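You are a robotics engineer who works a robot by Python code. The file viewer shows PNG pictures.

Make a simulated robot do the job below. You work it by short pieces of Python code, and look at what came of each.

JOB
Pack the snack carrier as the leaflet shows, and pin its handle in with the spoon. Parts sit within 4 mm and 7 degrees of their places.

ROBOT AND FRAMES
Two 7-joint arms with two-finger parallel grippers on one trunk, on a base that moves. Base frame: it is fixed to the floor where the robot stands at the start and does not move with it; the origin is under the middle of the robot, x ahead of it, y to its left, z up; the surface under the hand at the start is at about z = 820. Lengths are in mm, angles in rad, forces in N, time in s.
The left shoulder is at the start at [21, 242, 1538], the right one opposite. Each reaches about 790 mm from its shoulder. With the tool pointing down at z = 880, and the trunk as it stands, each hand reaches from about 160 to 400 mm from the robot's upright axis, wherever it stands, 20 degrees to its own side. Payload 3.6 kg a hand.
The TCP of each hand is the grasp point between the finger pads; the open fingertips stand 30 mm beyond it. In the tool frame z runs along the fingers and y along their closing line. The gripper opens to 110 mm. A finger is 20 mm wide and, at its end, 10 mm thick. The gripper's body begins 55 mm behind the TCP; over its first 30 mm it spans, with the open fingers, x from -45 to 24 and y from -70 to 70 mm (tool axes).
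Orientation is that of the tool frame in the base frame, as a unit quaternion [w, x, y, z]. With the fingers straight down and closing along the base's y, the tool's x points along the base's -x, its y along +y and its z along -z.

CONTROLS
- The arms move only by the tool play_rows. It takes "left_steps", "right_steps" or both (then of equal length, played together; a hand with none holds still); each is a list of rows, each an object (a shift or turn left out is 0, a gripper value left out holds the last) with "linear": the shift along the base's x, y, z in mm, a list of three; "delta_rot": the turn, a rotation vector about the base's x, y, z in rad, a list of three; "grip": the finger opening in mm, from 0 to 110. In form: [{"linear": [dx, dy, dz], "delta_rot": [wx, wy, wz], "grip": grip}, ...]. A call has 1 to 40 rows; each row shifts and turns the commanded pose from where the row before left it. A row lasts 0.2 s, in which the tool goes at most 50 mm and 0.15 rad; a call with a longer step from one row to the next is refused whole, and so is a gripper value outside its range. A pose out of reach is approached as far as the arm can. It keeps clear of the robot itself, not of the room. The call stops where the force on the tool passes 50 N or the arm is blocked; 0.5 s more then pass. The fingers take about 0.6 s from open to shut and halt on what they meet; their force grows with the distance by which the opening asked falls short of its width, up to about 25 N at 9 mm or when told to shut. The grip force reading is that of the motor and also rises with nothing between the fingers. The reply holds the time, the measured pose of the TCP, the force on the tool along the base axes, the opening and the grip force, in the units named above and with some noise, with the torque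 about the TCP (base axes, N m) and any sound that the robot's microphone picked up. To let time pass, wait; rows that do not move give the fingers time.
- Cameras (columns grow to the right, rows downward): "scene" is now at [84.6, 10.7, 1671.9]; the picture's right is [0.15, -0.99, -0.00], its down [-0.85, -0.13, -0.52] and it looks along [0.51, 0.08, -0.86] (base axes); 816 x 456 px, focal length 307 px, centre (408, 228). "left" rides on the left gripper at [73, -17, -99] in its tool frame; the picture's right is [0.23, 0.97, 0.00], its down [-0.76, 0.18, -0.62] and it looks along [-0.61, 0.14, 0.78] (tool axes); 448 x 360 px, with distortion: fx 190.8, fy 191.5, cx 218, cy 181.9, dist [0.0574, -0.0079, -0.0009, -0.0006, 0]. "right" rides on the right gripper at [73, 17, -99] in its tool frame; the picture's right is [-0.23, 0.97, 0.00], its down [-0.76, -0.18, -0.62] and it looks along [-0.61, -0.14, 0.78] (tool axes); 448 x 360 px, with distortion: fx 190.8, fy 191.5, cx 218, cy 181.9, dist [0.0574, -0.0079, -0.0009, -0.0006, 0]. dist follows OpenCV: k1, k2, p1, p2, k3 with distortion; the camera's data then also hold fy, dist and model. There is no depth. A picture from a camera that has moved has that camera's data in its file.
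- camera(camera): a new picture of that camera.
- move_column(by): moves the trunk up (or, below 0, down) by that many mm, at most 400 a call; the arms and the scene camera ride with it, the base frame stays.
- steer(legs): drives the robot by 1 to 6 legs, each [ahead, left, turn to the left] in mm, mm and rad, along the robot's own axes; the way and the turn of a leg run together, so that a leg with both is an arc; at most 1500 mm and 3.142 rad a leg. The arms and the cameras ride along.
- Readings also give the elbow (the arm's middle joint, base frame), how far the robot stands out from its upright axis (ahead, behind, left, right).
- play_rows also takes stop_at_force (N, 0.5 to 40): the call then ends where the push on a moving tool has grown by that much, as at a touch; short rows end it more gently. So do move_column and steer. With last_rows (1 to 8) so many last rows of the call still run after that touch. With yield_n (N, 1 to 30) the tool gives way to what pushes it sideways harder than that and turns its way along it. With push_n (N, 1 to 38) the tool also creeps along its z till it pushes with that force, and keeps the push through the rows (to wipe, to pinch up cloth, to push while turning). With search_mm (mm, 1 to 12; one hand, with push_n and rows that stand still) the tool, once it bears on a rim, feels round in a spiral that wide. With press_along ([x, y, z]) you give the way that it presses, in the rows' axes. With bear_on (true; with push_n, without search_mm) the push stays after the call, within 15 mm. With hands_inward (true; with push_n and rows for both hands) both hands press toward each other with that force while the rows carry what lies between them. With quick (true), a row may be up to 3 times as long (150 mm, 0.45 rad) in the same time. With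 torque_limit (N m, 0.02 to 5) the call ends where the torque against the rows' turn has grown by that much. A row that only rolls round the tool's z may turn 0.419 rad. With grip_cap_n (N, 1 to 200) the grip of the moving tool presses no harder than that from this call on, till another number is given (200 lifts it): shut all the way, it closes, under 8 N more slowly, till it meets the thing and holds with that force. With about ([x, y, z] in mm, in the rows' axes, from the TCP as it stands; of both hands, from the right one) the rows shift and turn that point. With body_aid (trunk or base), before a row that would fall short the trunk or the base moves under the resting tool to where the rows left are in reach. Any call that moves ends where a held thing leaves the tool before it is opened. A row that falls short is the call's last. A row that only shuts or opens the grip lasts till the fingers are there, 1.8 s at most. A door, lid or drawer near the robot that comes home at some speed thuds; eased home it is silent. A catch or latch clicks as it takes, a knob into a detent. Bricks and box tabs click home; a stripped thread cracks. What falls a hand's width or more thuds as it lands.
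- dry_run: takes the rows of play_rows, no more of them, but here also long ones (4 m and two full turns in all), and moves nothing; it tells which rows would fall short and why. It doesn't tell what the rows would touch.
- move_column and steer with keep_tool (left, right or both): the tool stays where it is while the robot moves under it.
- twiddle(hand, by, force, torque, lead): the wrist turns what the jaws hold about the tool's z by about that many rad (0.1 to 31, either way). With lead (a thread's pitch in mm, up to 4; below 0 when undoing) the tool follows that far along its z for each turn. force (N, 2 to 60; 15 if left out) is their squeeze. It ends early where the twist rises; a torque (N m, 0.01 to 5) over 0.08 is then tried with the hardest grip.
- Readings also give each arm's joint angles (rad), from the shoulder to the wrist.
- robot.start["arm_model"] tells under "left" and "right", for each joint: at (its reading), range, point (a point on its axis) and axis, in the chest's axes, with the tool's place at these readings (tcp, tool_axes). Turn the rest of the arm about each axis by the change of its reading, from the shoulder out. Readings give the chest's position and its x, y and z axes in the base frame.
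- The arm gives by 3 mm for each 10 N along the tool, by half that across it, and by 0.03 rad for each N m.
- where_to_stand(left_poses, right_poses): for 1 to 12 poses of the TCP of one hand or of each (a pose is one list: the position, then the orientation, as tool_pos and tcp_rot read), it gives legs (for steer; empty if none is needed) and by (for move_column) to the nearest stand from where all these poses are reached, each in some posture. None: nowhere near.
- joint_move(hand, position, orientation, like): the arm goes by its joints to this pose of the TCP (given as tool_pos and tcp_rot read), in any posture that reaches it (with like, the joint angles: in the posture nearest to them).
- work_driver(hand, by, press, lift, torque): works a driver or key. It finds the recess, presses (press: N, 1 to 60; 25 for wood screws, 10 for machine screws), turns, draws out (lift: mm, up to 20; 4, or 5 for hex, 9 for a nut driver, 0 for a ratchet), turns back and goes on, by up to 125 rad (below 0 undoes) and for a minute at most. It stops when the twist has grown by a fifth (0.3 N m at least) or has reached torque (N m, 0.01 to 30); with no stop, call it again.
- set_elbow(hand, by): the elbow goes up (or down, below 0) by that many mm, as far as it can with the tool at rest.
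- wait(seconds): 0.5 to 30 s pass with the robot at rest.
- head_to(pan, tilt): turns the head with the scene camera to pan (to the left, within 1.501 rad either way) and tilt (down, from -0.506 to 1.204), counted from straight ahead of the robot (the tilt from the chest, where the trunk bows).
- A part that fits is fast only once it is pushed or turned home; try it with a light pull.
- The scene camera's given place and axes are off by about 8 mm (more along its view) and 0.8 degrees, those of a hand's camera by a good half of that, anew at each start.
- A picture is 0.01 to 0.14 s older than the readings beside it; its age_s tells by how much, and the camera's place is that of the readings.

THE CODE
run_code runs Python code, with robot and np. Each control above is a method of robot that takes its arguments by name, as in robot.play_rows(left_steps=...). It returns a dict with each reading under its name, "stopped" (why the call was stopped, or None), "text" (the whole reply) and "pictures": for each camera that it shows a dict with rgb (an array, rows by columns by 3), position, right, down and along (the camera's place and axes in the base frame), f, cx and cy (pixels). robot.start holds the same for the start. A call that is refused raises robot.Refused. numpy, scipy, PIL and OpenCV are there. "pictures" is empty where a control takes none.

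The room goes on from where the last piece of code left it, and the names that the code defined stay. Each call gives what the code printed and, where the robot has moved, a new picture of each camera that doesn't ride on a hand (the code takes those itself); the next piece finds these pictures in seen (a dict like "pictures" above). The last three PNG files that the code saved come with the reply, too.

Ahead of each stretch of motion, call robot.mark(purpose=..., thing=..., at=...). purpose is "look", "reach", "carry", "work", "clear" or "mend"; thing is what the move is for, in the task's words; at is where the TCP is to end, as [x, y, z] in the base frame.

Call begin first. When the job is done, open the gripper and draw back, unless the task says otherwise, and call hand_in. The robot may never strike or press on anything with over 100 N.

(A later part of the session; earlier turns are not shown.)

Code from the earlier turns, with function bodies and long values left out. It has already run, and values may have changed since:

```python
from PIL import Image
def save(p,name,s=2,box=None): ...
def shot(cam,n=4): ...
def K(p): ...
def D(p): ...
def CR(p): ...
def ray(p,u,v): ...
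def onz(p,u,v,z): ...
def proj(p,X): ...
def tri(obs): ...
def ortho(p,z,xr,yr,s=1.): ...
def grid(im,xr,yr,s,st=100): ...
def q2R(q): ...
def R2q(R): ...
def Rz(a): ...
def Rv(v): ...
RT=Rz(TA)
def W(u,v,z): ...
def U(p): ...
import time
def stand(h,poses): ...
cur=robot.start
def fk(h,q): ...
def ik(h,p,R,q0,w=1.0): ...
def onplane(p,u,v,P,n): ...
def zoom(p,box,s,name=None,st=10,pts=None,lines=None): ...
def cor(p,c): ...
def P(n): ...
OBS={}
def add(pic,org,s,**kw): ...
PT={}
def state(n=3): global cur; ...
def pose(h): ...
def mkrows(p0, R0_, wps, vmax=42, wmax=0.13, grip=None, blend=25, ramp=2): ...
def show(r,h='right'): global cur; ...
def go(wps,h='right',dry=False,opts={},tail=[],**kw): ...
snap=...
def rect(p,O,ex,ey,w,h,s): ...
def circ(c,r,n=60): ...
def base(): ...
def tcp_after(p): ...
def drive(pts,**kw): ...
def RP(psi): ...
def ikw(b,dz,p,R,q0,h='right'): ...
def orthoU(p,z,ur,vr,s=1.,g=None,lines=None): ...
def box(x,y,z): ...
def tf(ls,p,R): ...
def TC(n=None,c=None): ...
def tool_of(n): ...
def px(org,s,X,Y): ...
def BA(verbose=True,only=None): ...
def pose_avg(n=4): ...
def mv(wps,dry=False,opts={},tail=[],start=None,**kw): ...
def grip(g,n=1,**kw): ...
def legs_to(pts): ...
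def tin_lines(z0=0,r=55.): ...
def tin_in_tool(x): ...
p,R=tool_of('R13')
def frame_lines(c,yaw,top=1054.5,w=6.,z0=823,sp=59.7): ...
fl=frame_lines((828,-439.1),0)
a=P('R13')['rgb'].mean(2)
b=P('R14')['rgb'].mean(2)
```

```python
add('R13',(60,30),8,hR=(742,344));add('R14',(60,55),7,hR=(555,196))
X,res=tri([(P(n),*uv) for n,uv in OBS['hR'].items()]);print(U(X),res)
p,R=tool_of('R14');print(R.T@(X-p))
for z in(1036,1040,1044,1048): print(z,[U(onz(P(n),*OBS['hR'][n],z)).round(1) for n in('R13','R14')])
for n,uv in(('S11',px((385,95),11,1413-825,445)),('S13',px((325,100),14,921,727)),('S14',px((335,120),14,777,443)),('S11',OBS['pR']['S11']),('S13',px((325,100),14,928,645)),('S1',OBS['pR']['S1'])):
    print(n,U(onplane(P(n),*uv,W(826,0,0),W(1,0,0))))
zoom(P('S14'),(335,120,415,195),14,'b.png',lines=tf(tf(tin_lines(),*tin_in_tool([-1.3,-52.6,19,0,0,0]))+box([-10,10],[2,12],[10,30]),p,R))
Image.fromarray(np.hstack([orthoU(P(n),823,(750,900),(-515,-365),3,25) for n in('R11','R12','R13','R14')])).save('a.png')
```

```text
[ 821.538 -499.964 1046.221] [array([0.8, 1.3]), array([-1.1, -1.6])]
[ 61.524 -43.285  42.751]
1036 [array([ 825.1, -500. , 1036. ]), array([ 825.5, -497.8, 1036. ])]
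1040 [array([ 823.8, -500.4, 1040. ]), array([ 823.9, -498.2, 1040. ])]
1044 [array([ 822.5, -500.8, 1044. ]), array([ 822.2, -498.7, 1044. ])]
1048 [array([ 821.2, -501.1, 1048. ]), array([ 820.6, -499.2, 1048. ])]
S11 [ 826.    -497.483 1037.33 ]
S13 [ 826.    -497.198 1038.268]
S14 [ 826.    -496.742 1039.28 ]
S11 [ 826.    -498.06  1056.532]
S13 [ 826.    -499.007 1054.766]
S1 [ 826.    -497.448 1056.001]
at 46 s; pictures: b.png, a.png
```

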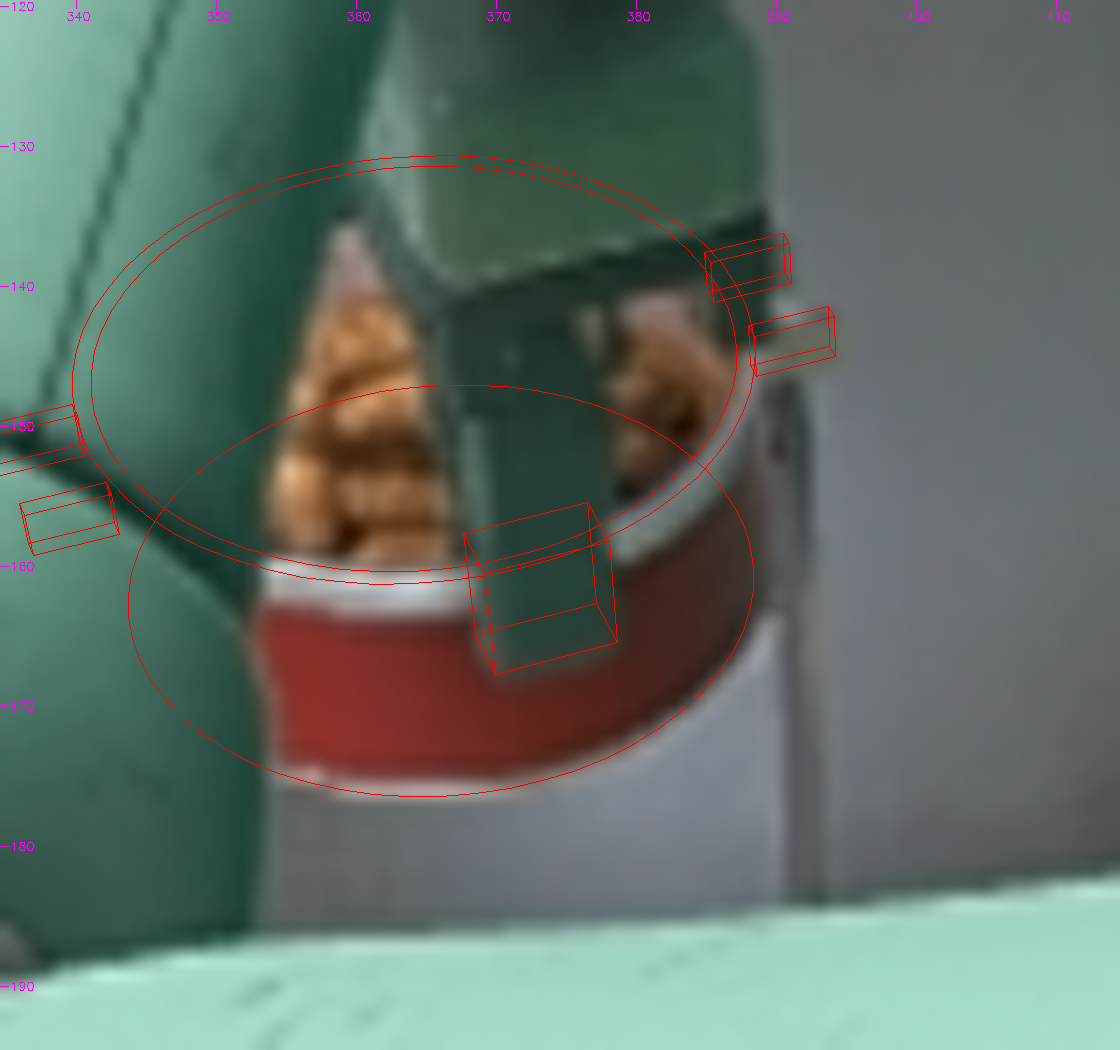

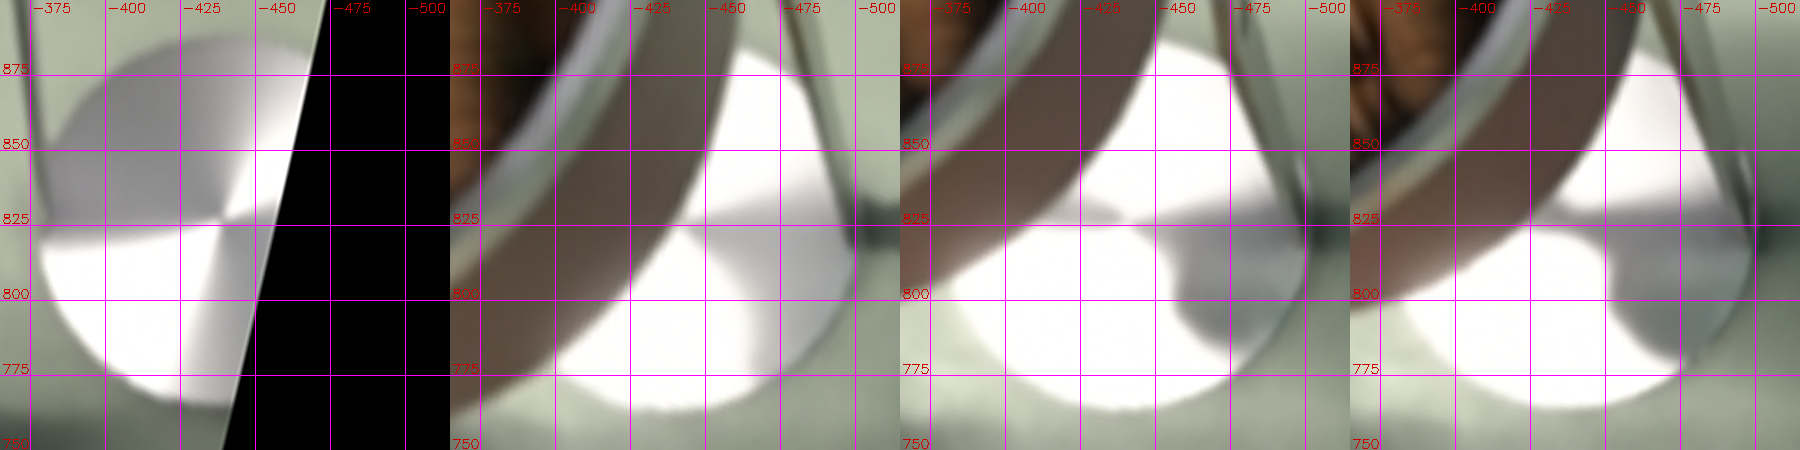

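```python
def rel(steps,**kw):
    rows=[]
    for s in steps:
        d=dict(linear=W(*s[:3]).tolist())
        if len(s)>3 and s[3] is not None: d['delta_rot']=[0,0,float(s[3])] if np.isscalar(s[3]) else W(*s[3]).tolist()
        if len(s)>4: d['grip']=s[4]
        rows.append(d)
    r=robot.play_rows(right_steps=rows,**kw);show(r);return r
r=rel([(-5.3,.6,0,-.015)]+[(0,0,-8)]*4,stop_at_force=3)
snap('S15','scene',4);snap('R15','right',6);print(U(tool_of('R15')[0]))
fl=frame_lines((825.3,-438.7),-.017,top=1058,w=7)
zoom(P('R15'),(60,55,270,240),7,'a.png',lines=fl);
```

```text
stop None t 47.7 | tcp(uv) [ 771.6 -442.1 1056. ] rot [-0.    -0.004  1.561] F [-1.1  0.6 -1.5] M [0.01 0.1  0.09] w 4.3 25.0 
 q [0.935, -0.155, 1.096, 1.602, 1.377, 2.365, 0.127] elbow [ 517. -306. 1182.]
  > right joints allow a turn about the tool's z of: [2.967, -3.142]
[ 771.911 -440.939 1057.046]
at 48 s; pictures: scene, a.png
```

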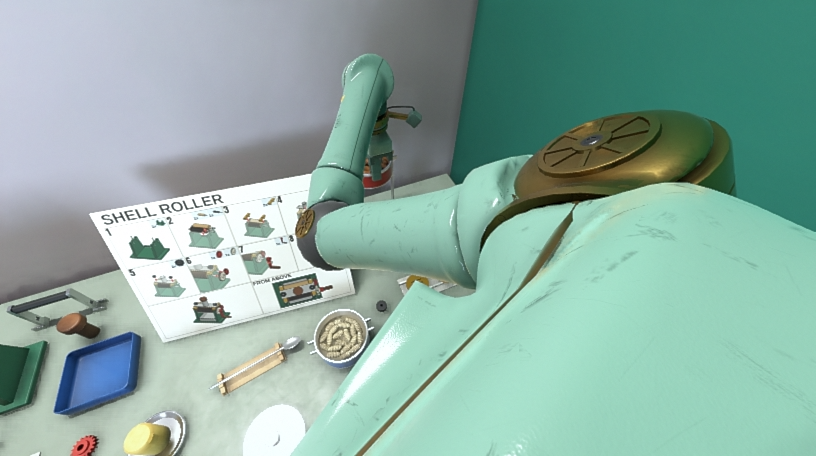

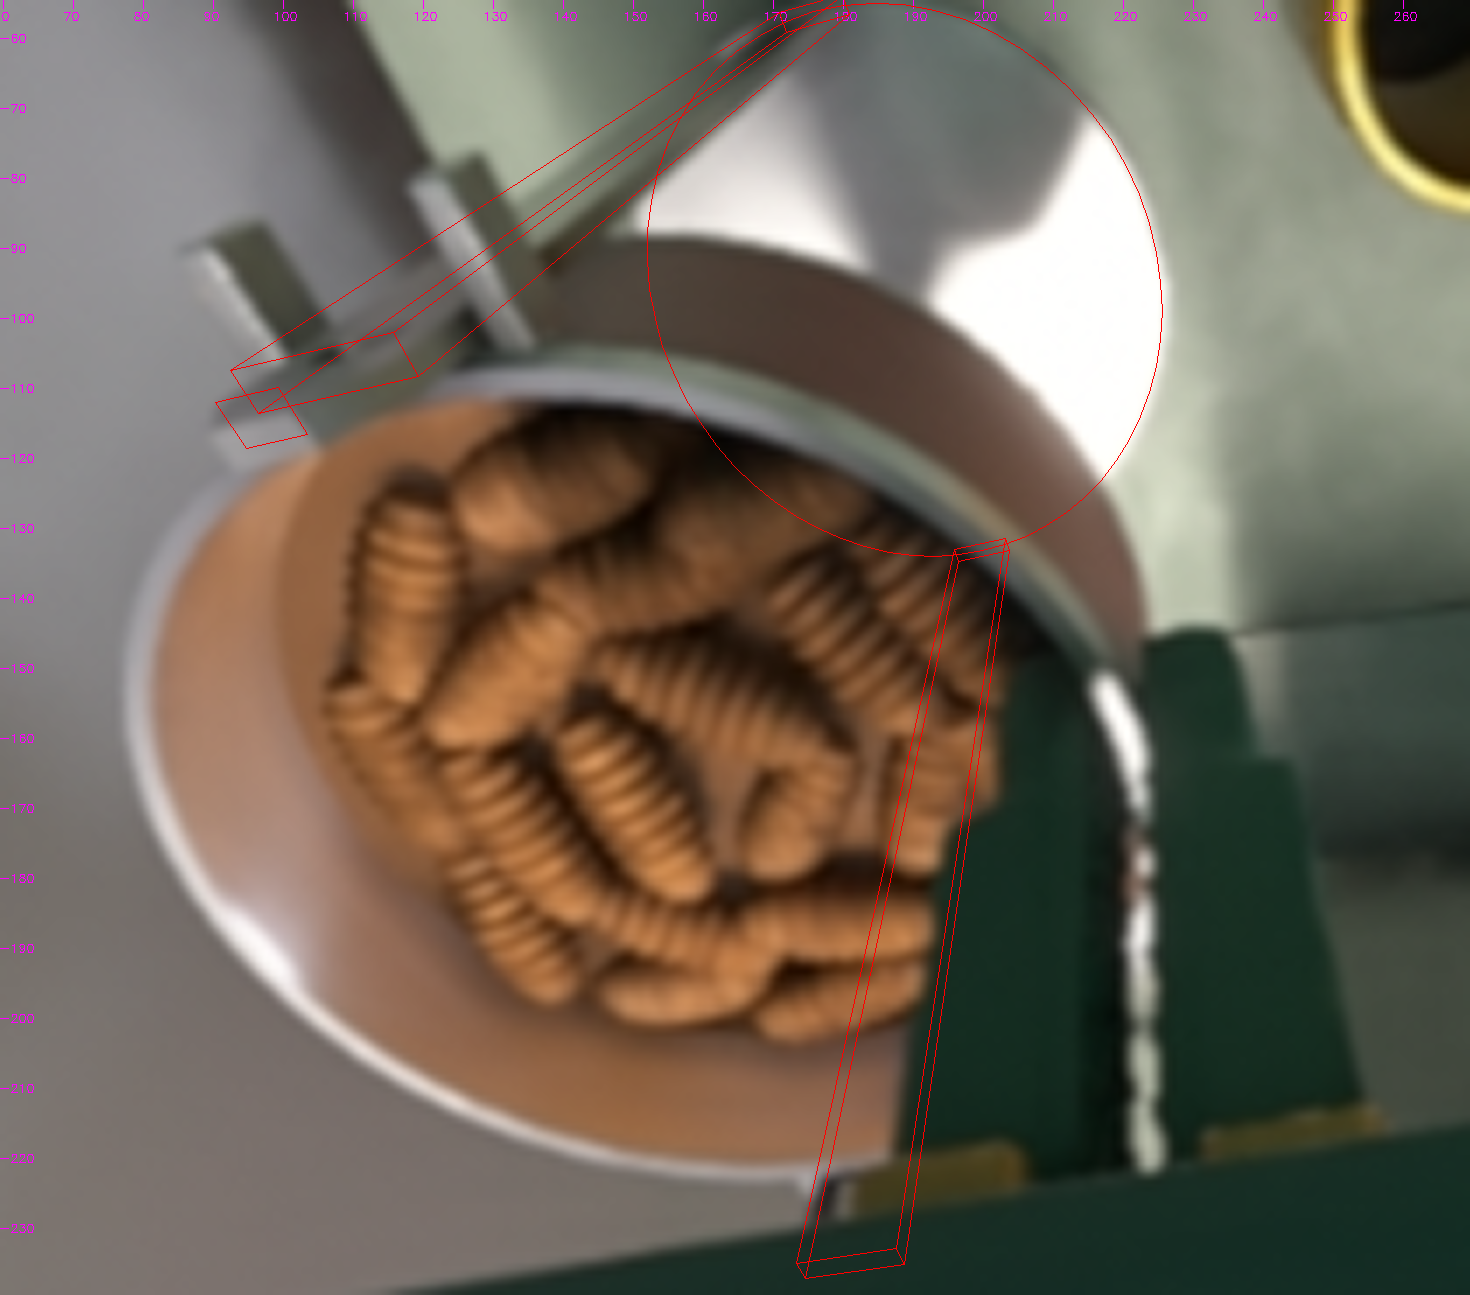

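```python
r=rel([(0,1.3,-9)]+[(0,0,-10)]*16,stop_at_force=3.5)
snap('S16','scene',4);snap('R16','right',6);print(U(tool_of('R16')[0]))
zoom(P('R16'),(0,0,448,260),4,'a.png',lines=fl);
```

```text
stop stopped in row 17 (right hand): the force on the tool changed by as much as was asked; the commanded pose now lies on the row's line, as far along as the tool got t 55.4 | tcp(uv) [ 771.6 -437.7  891. ] rot [-0.001 -0.009  1.558] F [ 0.3 -0.3 -2. ] M [0.04 0.13 0.02] w 4.3 24.9 
 q [0.71, -0.079, 1.131, 1.208, 1.953, 1.789, 0.672] elbow [ 490. -351. 1131.]
  > right joints allow a turn about the tool's z of: [2.269, -4.189]
  > stopped in row 17 (right hand): the force on the tool changed by as much as was asked; the commanded pose now lies on the row's line, as far along as the tool got
[ 771.104 -437.988  892.336]
at 55 s; pictures: scene, a.png
```

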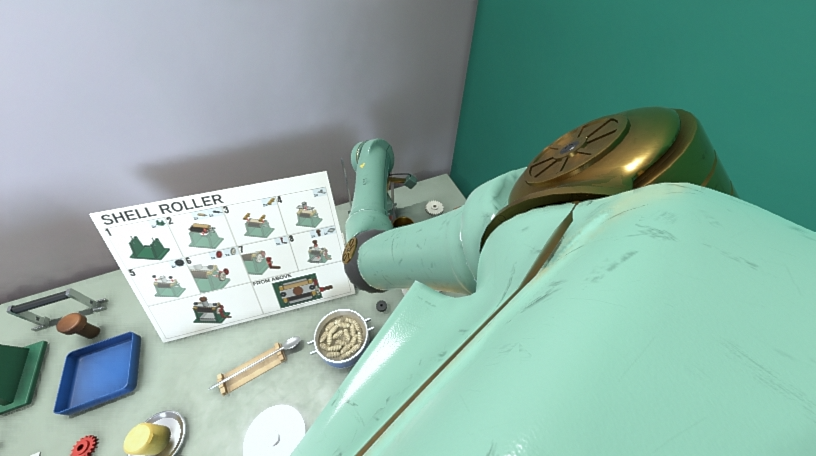

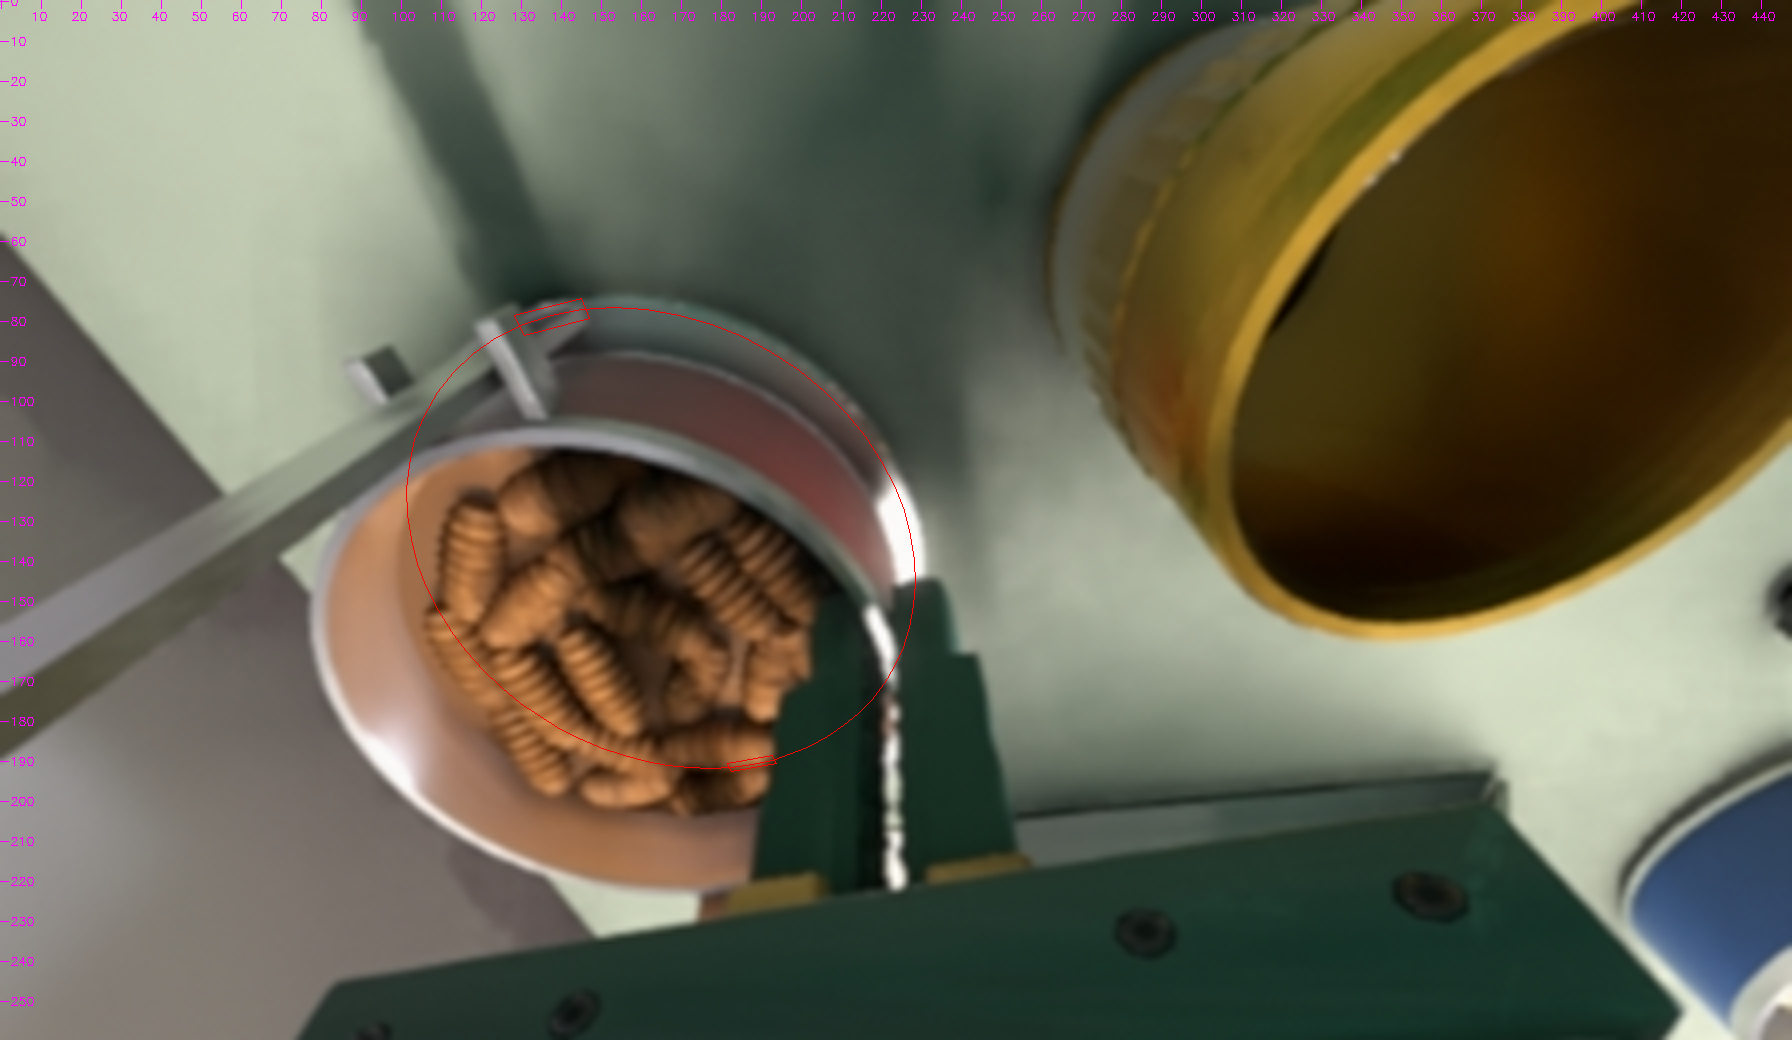

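```python
def sim(wps,every=2,**kw):
    p,R=pose('right');rows=mkrows(p,R,wps,**kw);q=np.array(cur['right_joint angles']);c=np.array(cur['chest position']);A=np.array(cur['chest axes']).T
    for i,rw in enumerate(rows):
        p=p+rw['linear'];R=Rv(rw['delta_rot'])@R
        q,e=ik('right',A.T@(p-c),A.T@R,q)
        if i%every==0 or i==len(rows)-1: print(i,U(p).round(),q.round(2),round(e,1),'elbow',U(A@fk('right',q)[2][3]+c).round())
Image.fromarray(np.hstack([orthoU(P(n),868,(310,590),(-360,-190),3,25) for n in('R0','R12','S16')])).save('a.png')
save(P('R12'),'b.png',3)
for wp in([(W(765,-438,975),RP(1.56)),(W(680,-435,985),RP(1.6)),(W(431,-282,935),RP(1.66))],[(W(765,-438,975),RP(1.56)),(W(680,-435,985),RP(1.6)),(W(326,-292,935),RP(1.66))],[(W(765,-438,975),RP(1.56)),(W(680,-440,985),RP(1.7)),(W(540,-380,970),RP(3.2)),(W(431,-282,935),RP(4.8)),(W(431,-282,887),None)]):
    mv(wp,dry=True);sim(wp,3)
```

```text
14 every row is in reach
0 [ 771. -438.  904.] [ 0.72 -0.09  1.12  1.26  1.92  1.85  0.63] 0.0 elbow [ 496. -351. 1129.]
3 [ 733. -437.  979.] [ 0.76 -0.24  1.13  1.65  1.63  2.16  0.28] 0.0 elbow [ 475. -309. 1141.]
6 [ 627. -402.  974.] [ 0.34 -0.4   0.79  2.03  1.64  2.48  0.23] 0.0 elbow [ 358. -325. 1090.]
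9 [ 529. -342.  955.] [-0.1  -0.4   0.29  2.2   1.82  2.47  0.66] 0.0 elbow [ 251. -384. 1074.]
12 [ 442. -289.  937.] [-0.37 -0.4  -0.08  2.21  1.92  2.24  1.11] 0.0 elbow [ 185. -418. 1091.]
13 [ 431. -282.  935.] [-0.4  -0.4  -0.13  2.21  1.93  2.21  1.16] 0.0 elbow [ 179. -421. 1094.]
16 right hand would fall short: row 15, 16 (row 15: the arm would meet the robot's body; short by 27.0 mm and 0.0 rad; the last pose is in reach with the trunk moved by 50.0 mm; with body_aid the robot looks for a place from which the rows are in reach)
0 [ 771. -438.  904.] [ 0.72 -0.09  1.12  1.26  1.92  1.85  0.63] 0.0 elbow [ 496. -351. 1129.]
3 [ 731. -437.  979.] [ 0.76 -0.25  1.13  1.66  1.63  2.17  0.28] 0.0 elbow [ 473. -308. 1141.]
6 [ 618. -410.  976.] [ 0.31 -0.4   0.78  2.07  1.63  2.52  0.19] 0.0 elbow [ 351. -329. 1087.]
9 [ 508. -366.  961.] [-0.19 -0.4   0.3   2.3   1.83  2.5   0.62] 0.0 elbow [ 230. -399. 1076.]
12 [ 399. -321.  945.] [-0.58 -0.4  -0.14  2.36  1.98  2.15  1.16] 0.0 elbow [ 139. -448. 1116.]
15 [ 326. -292.  935.] [-0.78 -0.4  -0.39  2.3   1.97  1.9   1.48] 0.0 elbow [  99. -469. 1151.]
32 every row is in reach
0 [ 771. -438.  905.] [ 0.72 -0.09  1.12  1.26  1.92  1.85  0.63] 0.0 elbow [ 496. -351. 1129.]
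3 [ 728. -439.  979.] [ 0.75 -0.25  1.13  1.67  1.62  2.17  0.22] 0.0 elbow [ 471. -307. 1140.]
6 [ 659. -431.  983.] [ 0.58 -0.4   1.05  1.95  1.59  2.32 -0.21] 0.0 elbow [ 408. -295. 1119.]
9 [ 623. -416.  979.] [ 0.35 -0.4   0.83  2.06  1.61  2.51 -0.54] 0.0 elbow [ 360. -324. 1091.]
12 [ 588. -401.  975.] [ 0.17 -0.4   0.65  2.16  1.64  2.6  -0.84] 0.0 elbow [ 317. -349. 1077.]
15 [ 553. -386.  971.] [ 0.   -0.4   0.49  2.24  1.7   2.61 -1.08] 0.0 elbow [ 278. -372. 1072.]
18 [ 524. -365.  965.] [-0.12 -0.4   0.34  2.27  1.78  2.54 -1.27] 0.0 elbow [ 247. -389. 1074.]
21 [ 498. -342.  957.] [-0.22 -0.39  0.19  2.28  1.85  2.46 -1.44] 0.0 elbow [ 224. -405. 1077.]
24 [ 472. -319.  948.] [-0.3  -0.35  0.04  2.26  1.9   2.39 -1.61] 0.0 elbow [ 209. -423. 1079.]
27 [ 447. -296.  940.] [-0.35 -0.3  -0.11  2.23  1.94  2.33 -1.79] 0.0 elbow [ 202. -442. 1080.]
30 [ 431. -282.  901.] [-0.38 -0.27 -0.16  2.1   2.1   2.1  -1.77] 0.0 elbow [ 198. -454. 1080.]
31 [ 431. -282.  887.] [-0.39 -0.27 -0.15  2.06  2.15  2.03 -1.74] 0.0 elbow [ 198. -454. 1080.]
at 55 s; pictures: scene, a.png, b.png
```

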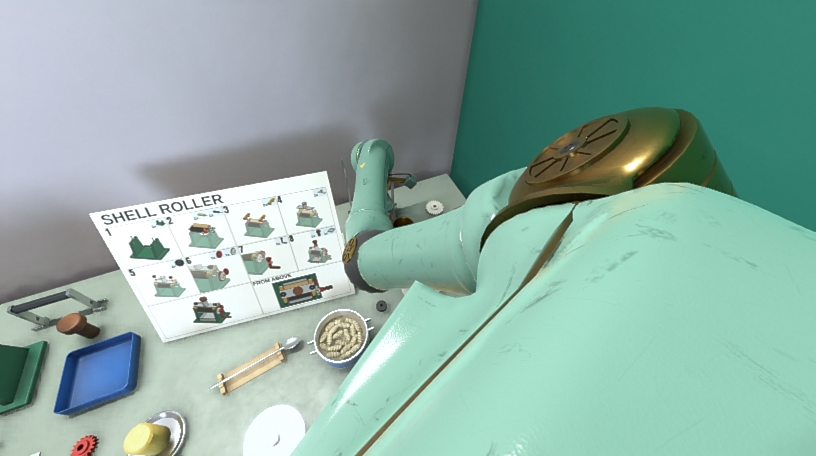

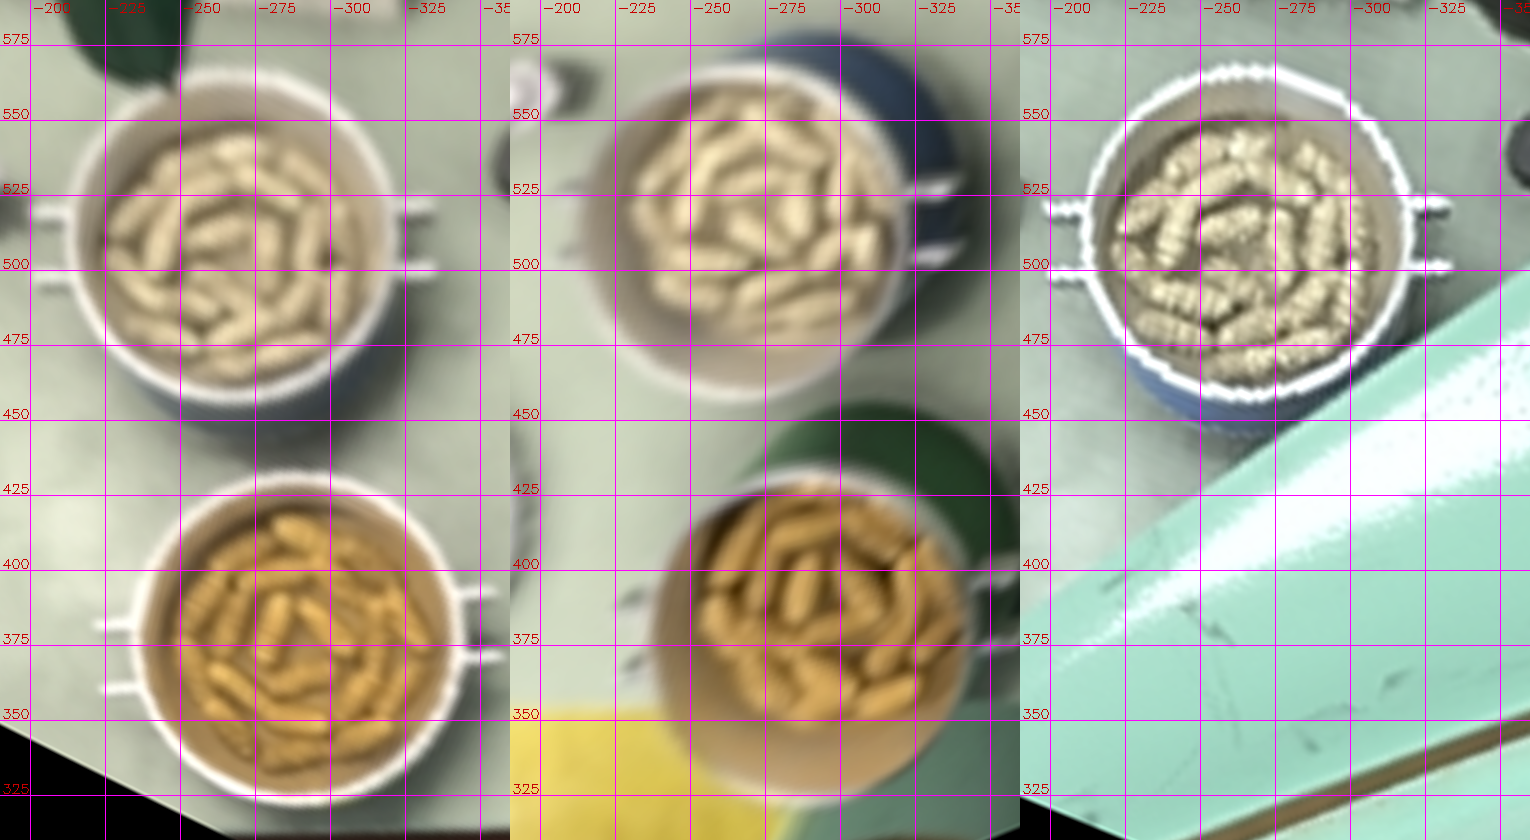

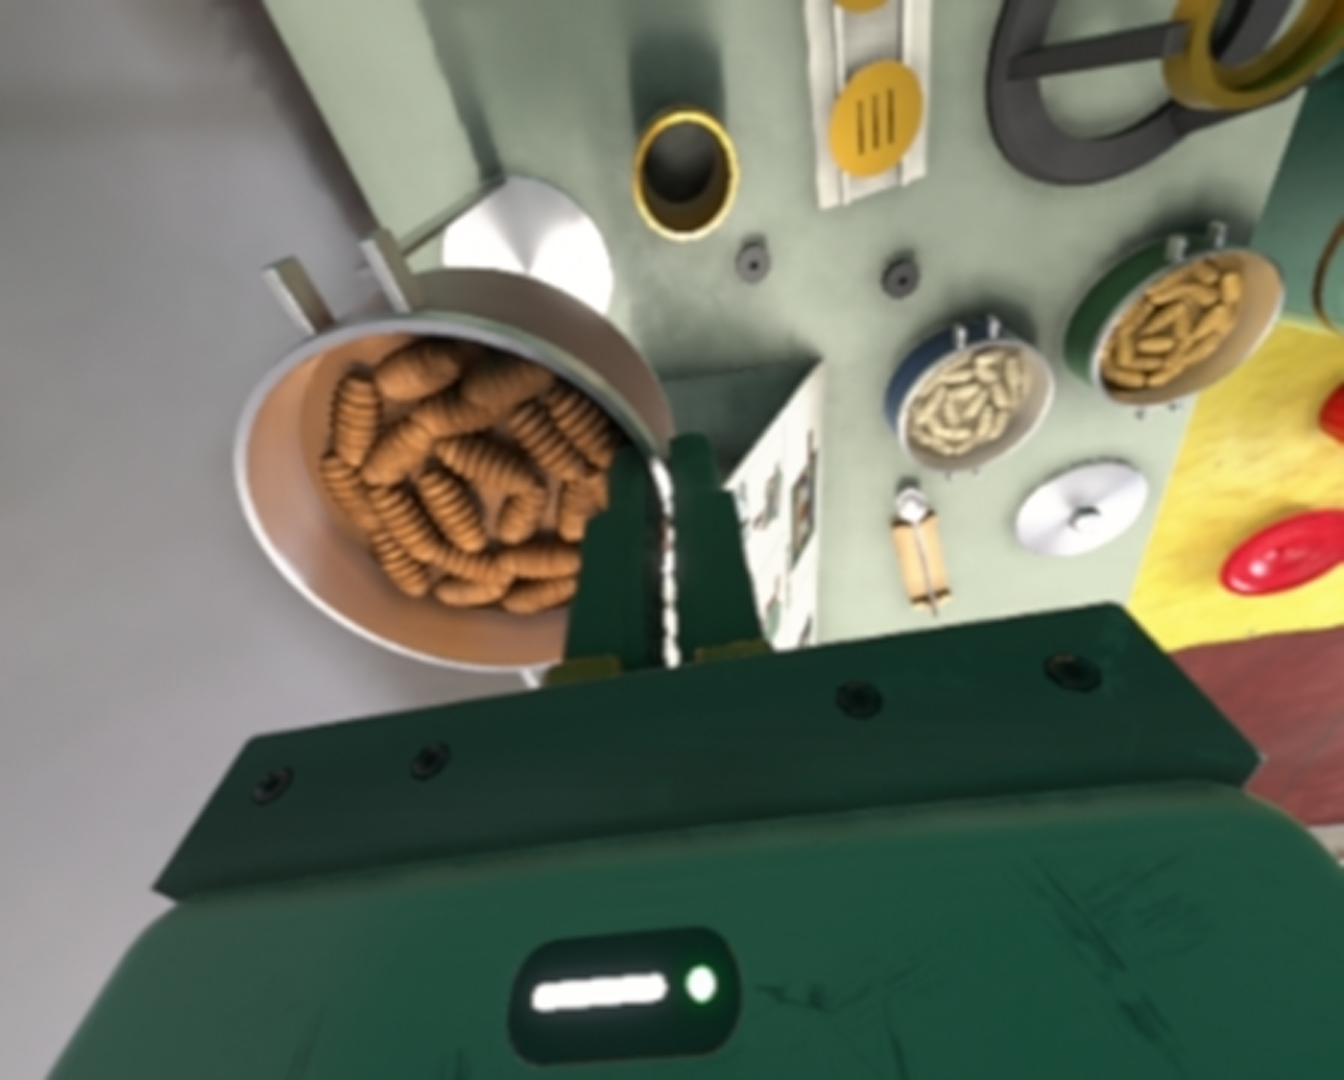

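```python
X,res=tri([(P('R0'),537/3,385/3),(P('R12'),1272/3,12/3)]);print('ring',U(X),res)
assert X[2]<1000
robot.mark(purpose='clear',thing='red tin',at=W(765,-438,980).round().tolist())
r=rel([(0,0,-1.2,None,14),(0,0,0),(0,0,0)])
snap('R17','right',4)
robot.mark(purpose='reach',thing='green tin',at=W(325,-294,888).round().tolist())
r=mv([(W(770,-438,985),RP(1.56)),(W(660,-430,990),RP(1.6)),(W(470,-294,945),RP(1.655))],vmax=40,blend=25)
snap('S18','scene',6);snap('R18','right',6);print(U(tool_of('R18')[0]))
zoom(P('S18'),(300,130,460,270),8,'a.png',lines=fl);save(P('R18'),'b.png',3)
```

```text
ring [ 424.664 -470.343  919.43 ] [array([ 0.6, -0. ]), array([ 0.9, -1.2])]
stop None t 56.0 | tcp(uv) [ 771.8 -438.1  890.7] rot [-0.004  0.     1.558] F [-0.3 -2.   4.6] M [ 0.02 -0.02 -0.02] w 13.9 0.1 
 q [0.712, -0.075, 1.127, 1.197, 1.948, 1.785, 0.681] elbow [ 492. -355. 1132.]
  > left_mean force: [0.4, 0.12, -0.07]
  > right_mean force: [0.68, -0.49, 2.69]
  > right joints allow a turn about the tool's z of: [2.269, -4.189]
stop None t 60.7 | tcp(uv) [ 469.8 -294.8  944.2] rot [-0.002 -0.002  1.655] F [-0.2 -0.1  0.1] M [ 0.    0.   -0.03] w 14.0 0.2 
 q [-0.25, -0.044, -0.208, 2.203, 2.046, 2.496, 1.257] elbow [ 259. -486. 1063.]
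  > right joints allow a turn about the tool's z of: [0.0, -5.236]
[ 467.67  -294.298  943.566]
at 61 s; pictures: scene, a.png, b.png
```

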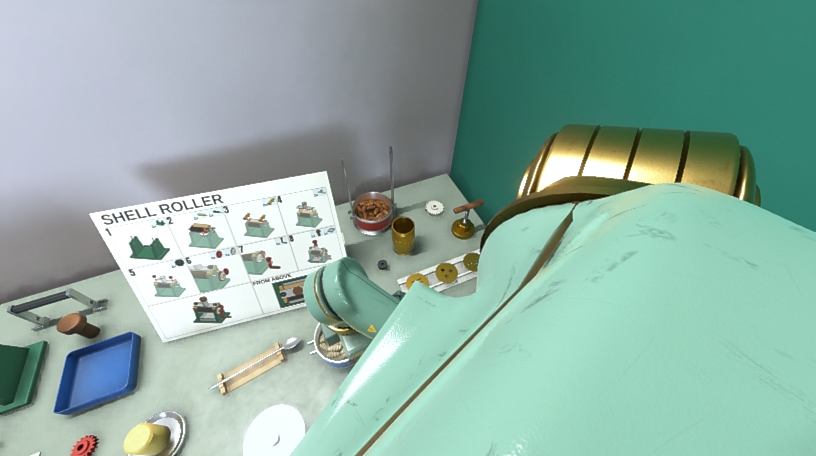

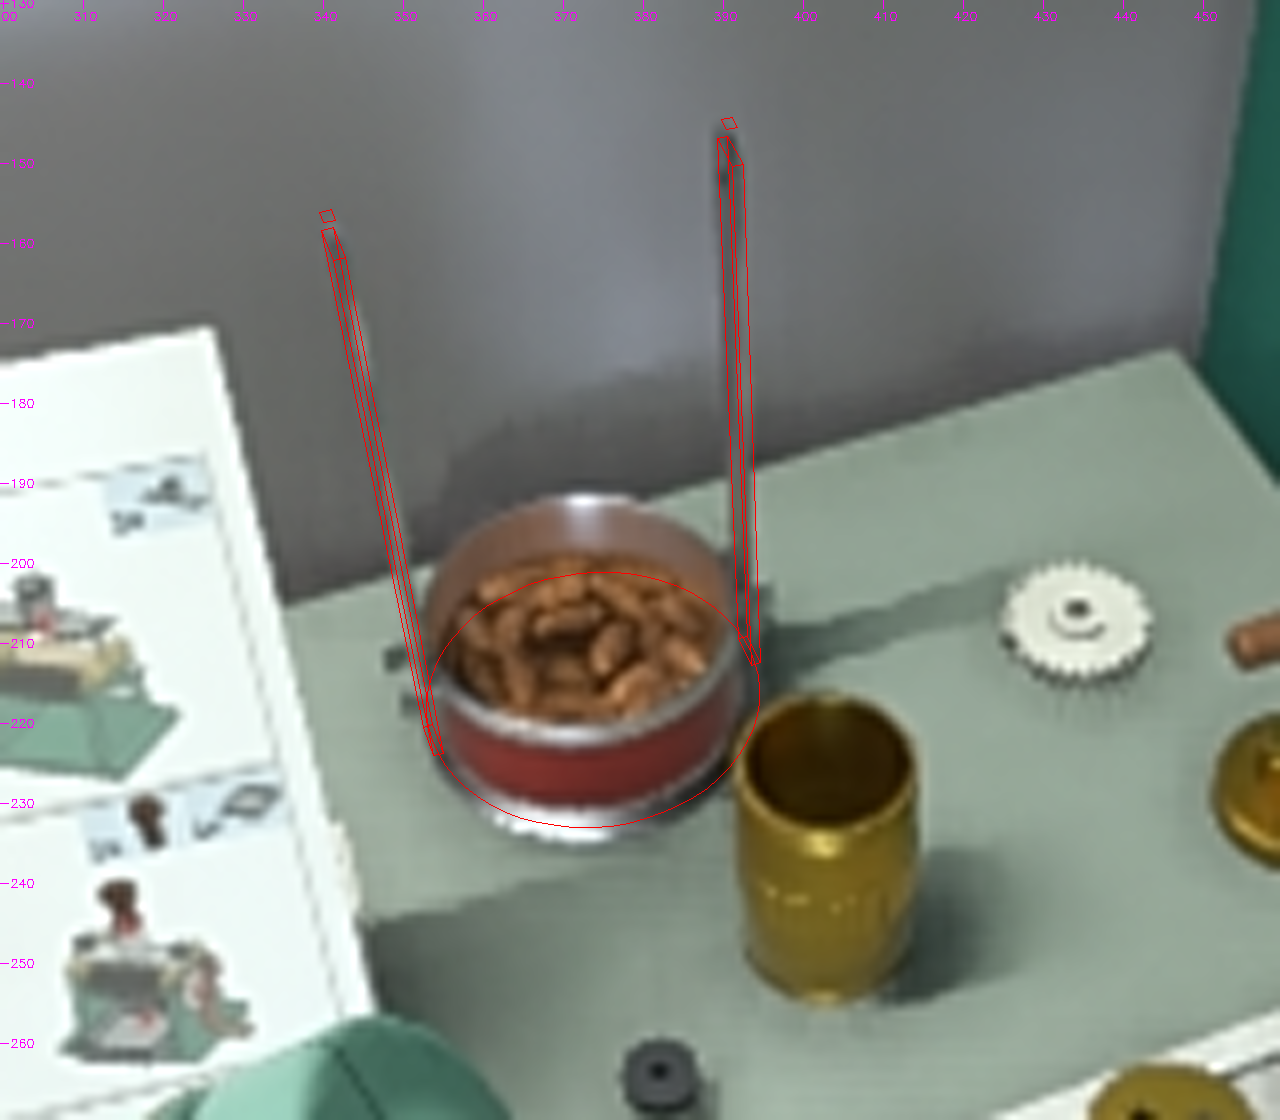

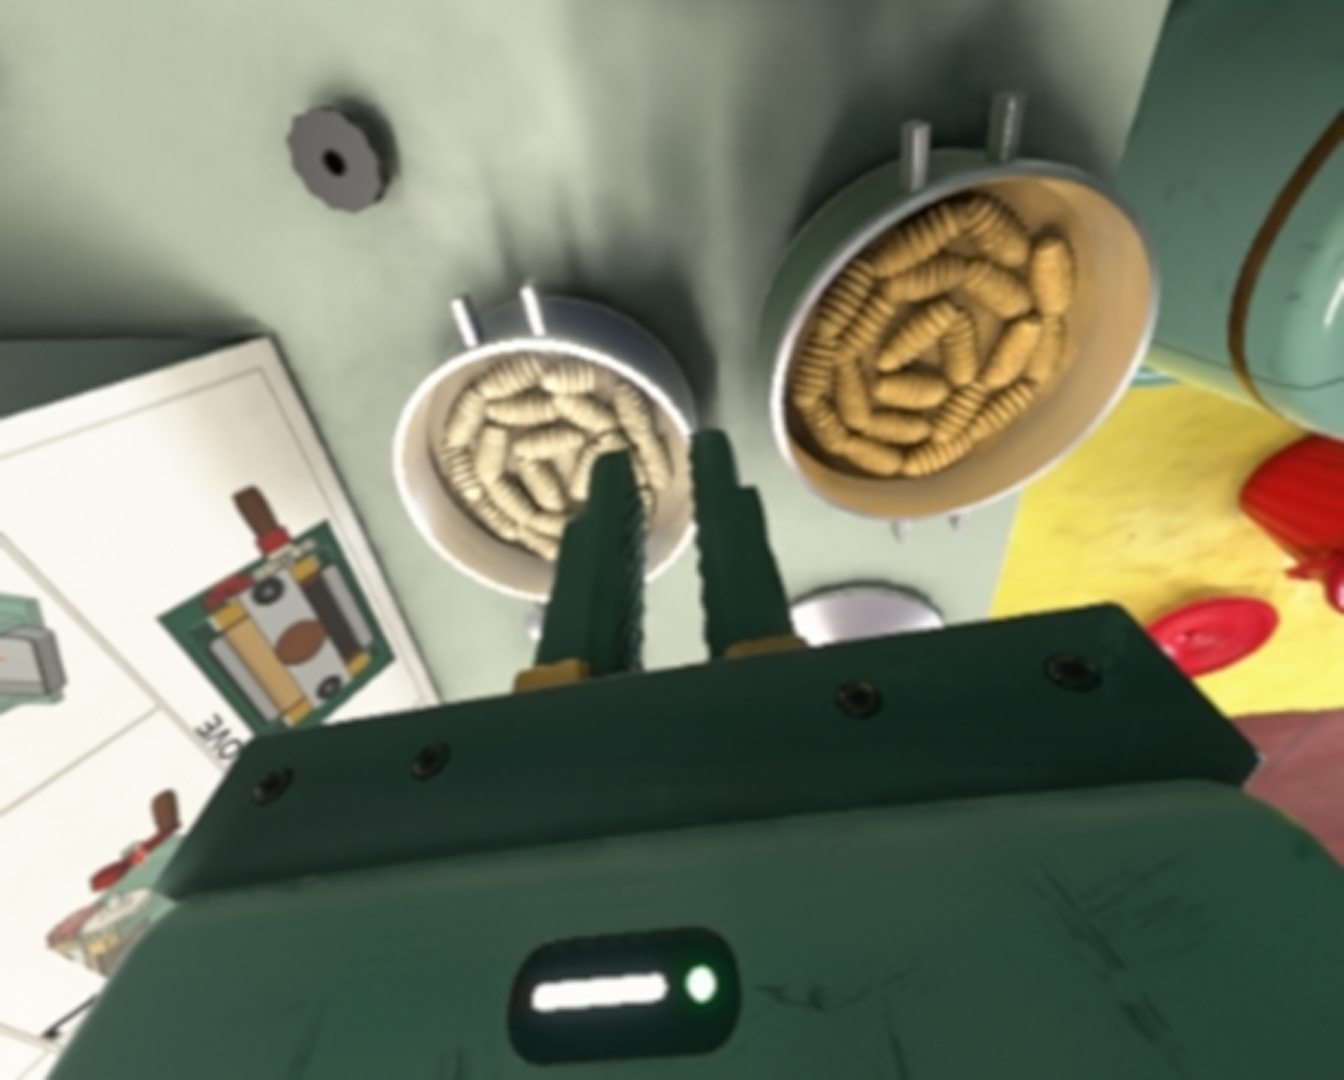

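```python
b=base()[0];drive([(b[0]-143,b[1],b[2])])
time.sleep(.5)
snap('R19','right',6);print(U(tool_of('R19')[0]))
Image.fromarray(np.hstack([orthoU(P(n),868,(300,450),(-370,-210),5,20) for n in('R18','R19')])).save('a.png')
```

```text
stop None t 63.0 | tcp(uv) [ 327.8 -293.4  943.7] rot [ 0.002 -0.     1.652] F [-0.3  0.8 -0.4] M [ 0.01 -0.   -0.05] w 14.0 0.1 
 q [-0.236, 0.002, -0.211, 2.19, 2.105, 2.494, 1.295] elbow [ 128. -494. 1059.]
base (array([  17.046, -284.606,    0.601]), array([  26.034, -277.933, 1369.1  ,    0.601])) [313.0, 318.0, 608.0, 296.0]
[ 325.944 -294.116  943.175]
at 63 s; pictures: scene, a.png
```

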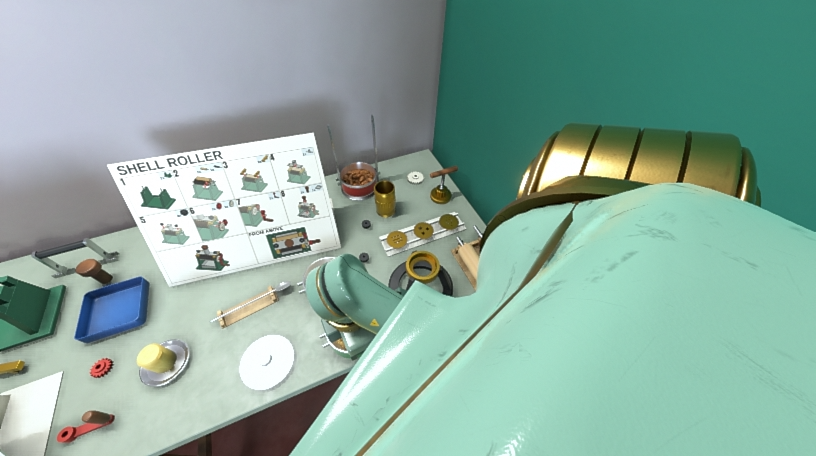

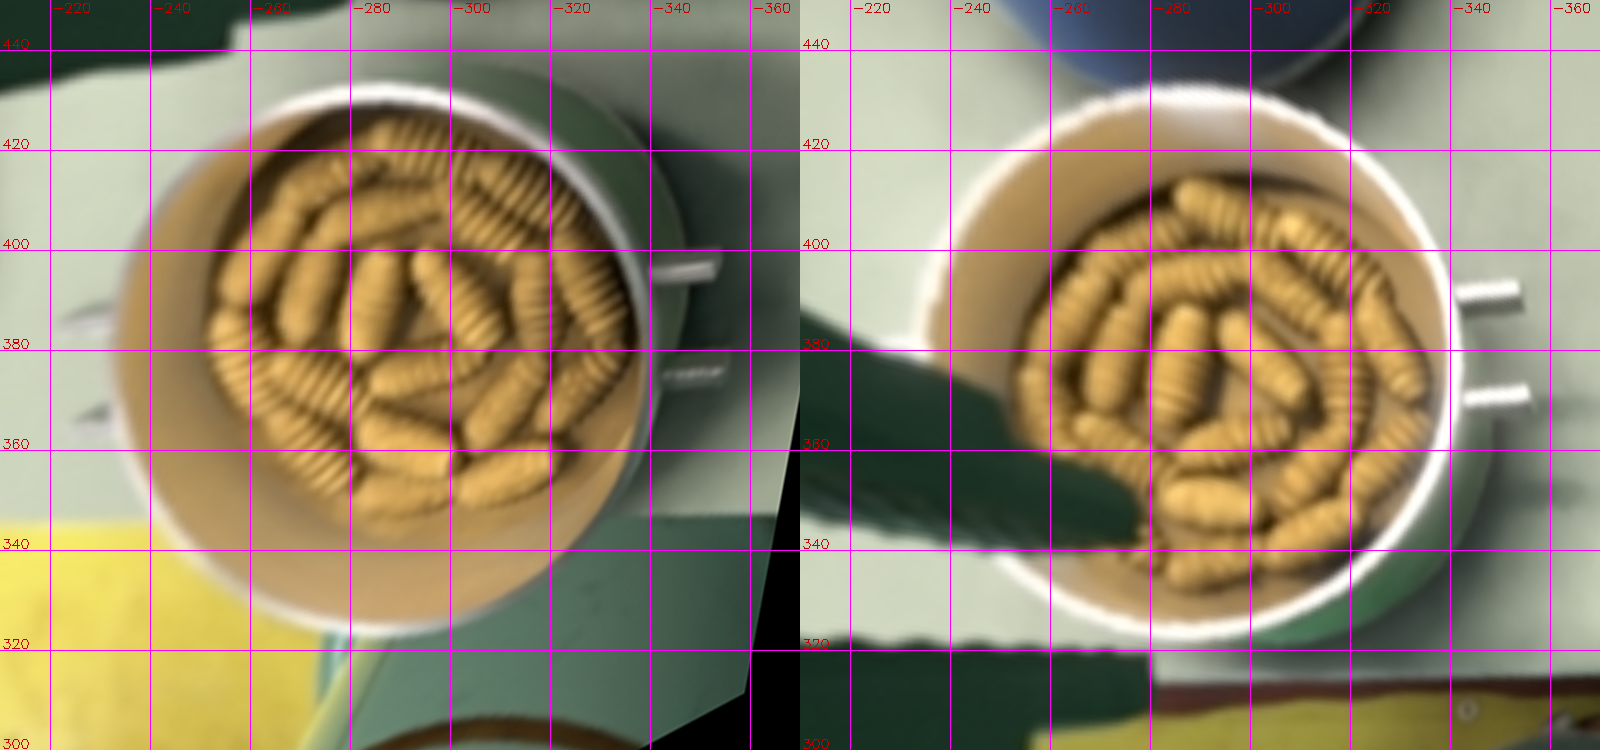

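```python
snap('S19','scene',6)
r=mv([(W(325.3,-292.8,915),RP(1.656)),(W(325.3,-292.8,888),None)],vmax=10,ramp=0,blend=4,opts=dict(stop_at_force=3),start=tool_of('R19'))
snap('R20','right',4);print(U(tool_of('R20')[0]))
TL=tf(tin_lines(),*tin_in_tool([-1.3,-52.6,19,0,0,0]))
zoom(TC('R20'),(60,55,270,240),5,'a.png',lines=TL);
```

```text
stop None t 66.3 | tcp(uv) [ 327.2 -292.6  886.1] rot [ 0.002 -0.     1.652] F [-0.3  0.3  0.5] M [-0.01 -0.05 -0.02] w 13.9 0.0 
 q [-0.271, -0.058, -0.152, 2.011, 2.311, 2.128, 1.471] elbow [ 113. -487. 1061.]
  > right joints allow a turn about the tool's z of: [0.0, -5.236]
[ 325.85  -293.444  887.61 ]
at 66 s; pictures: scene, a.png
```

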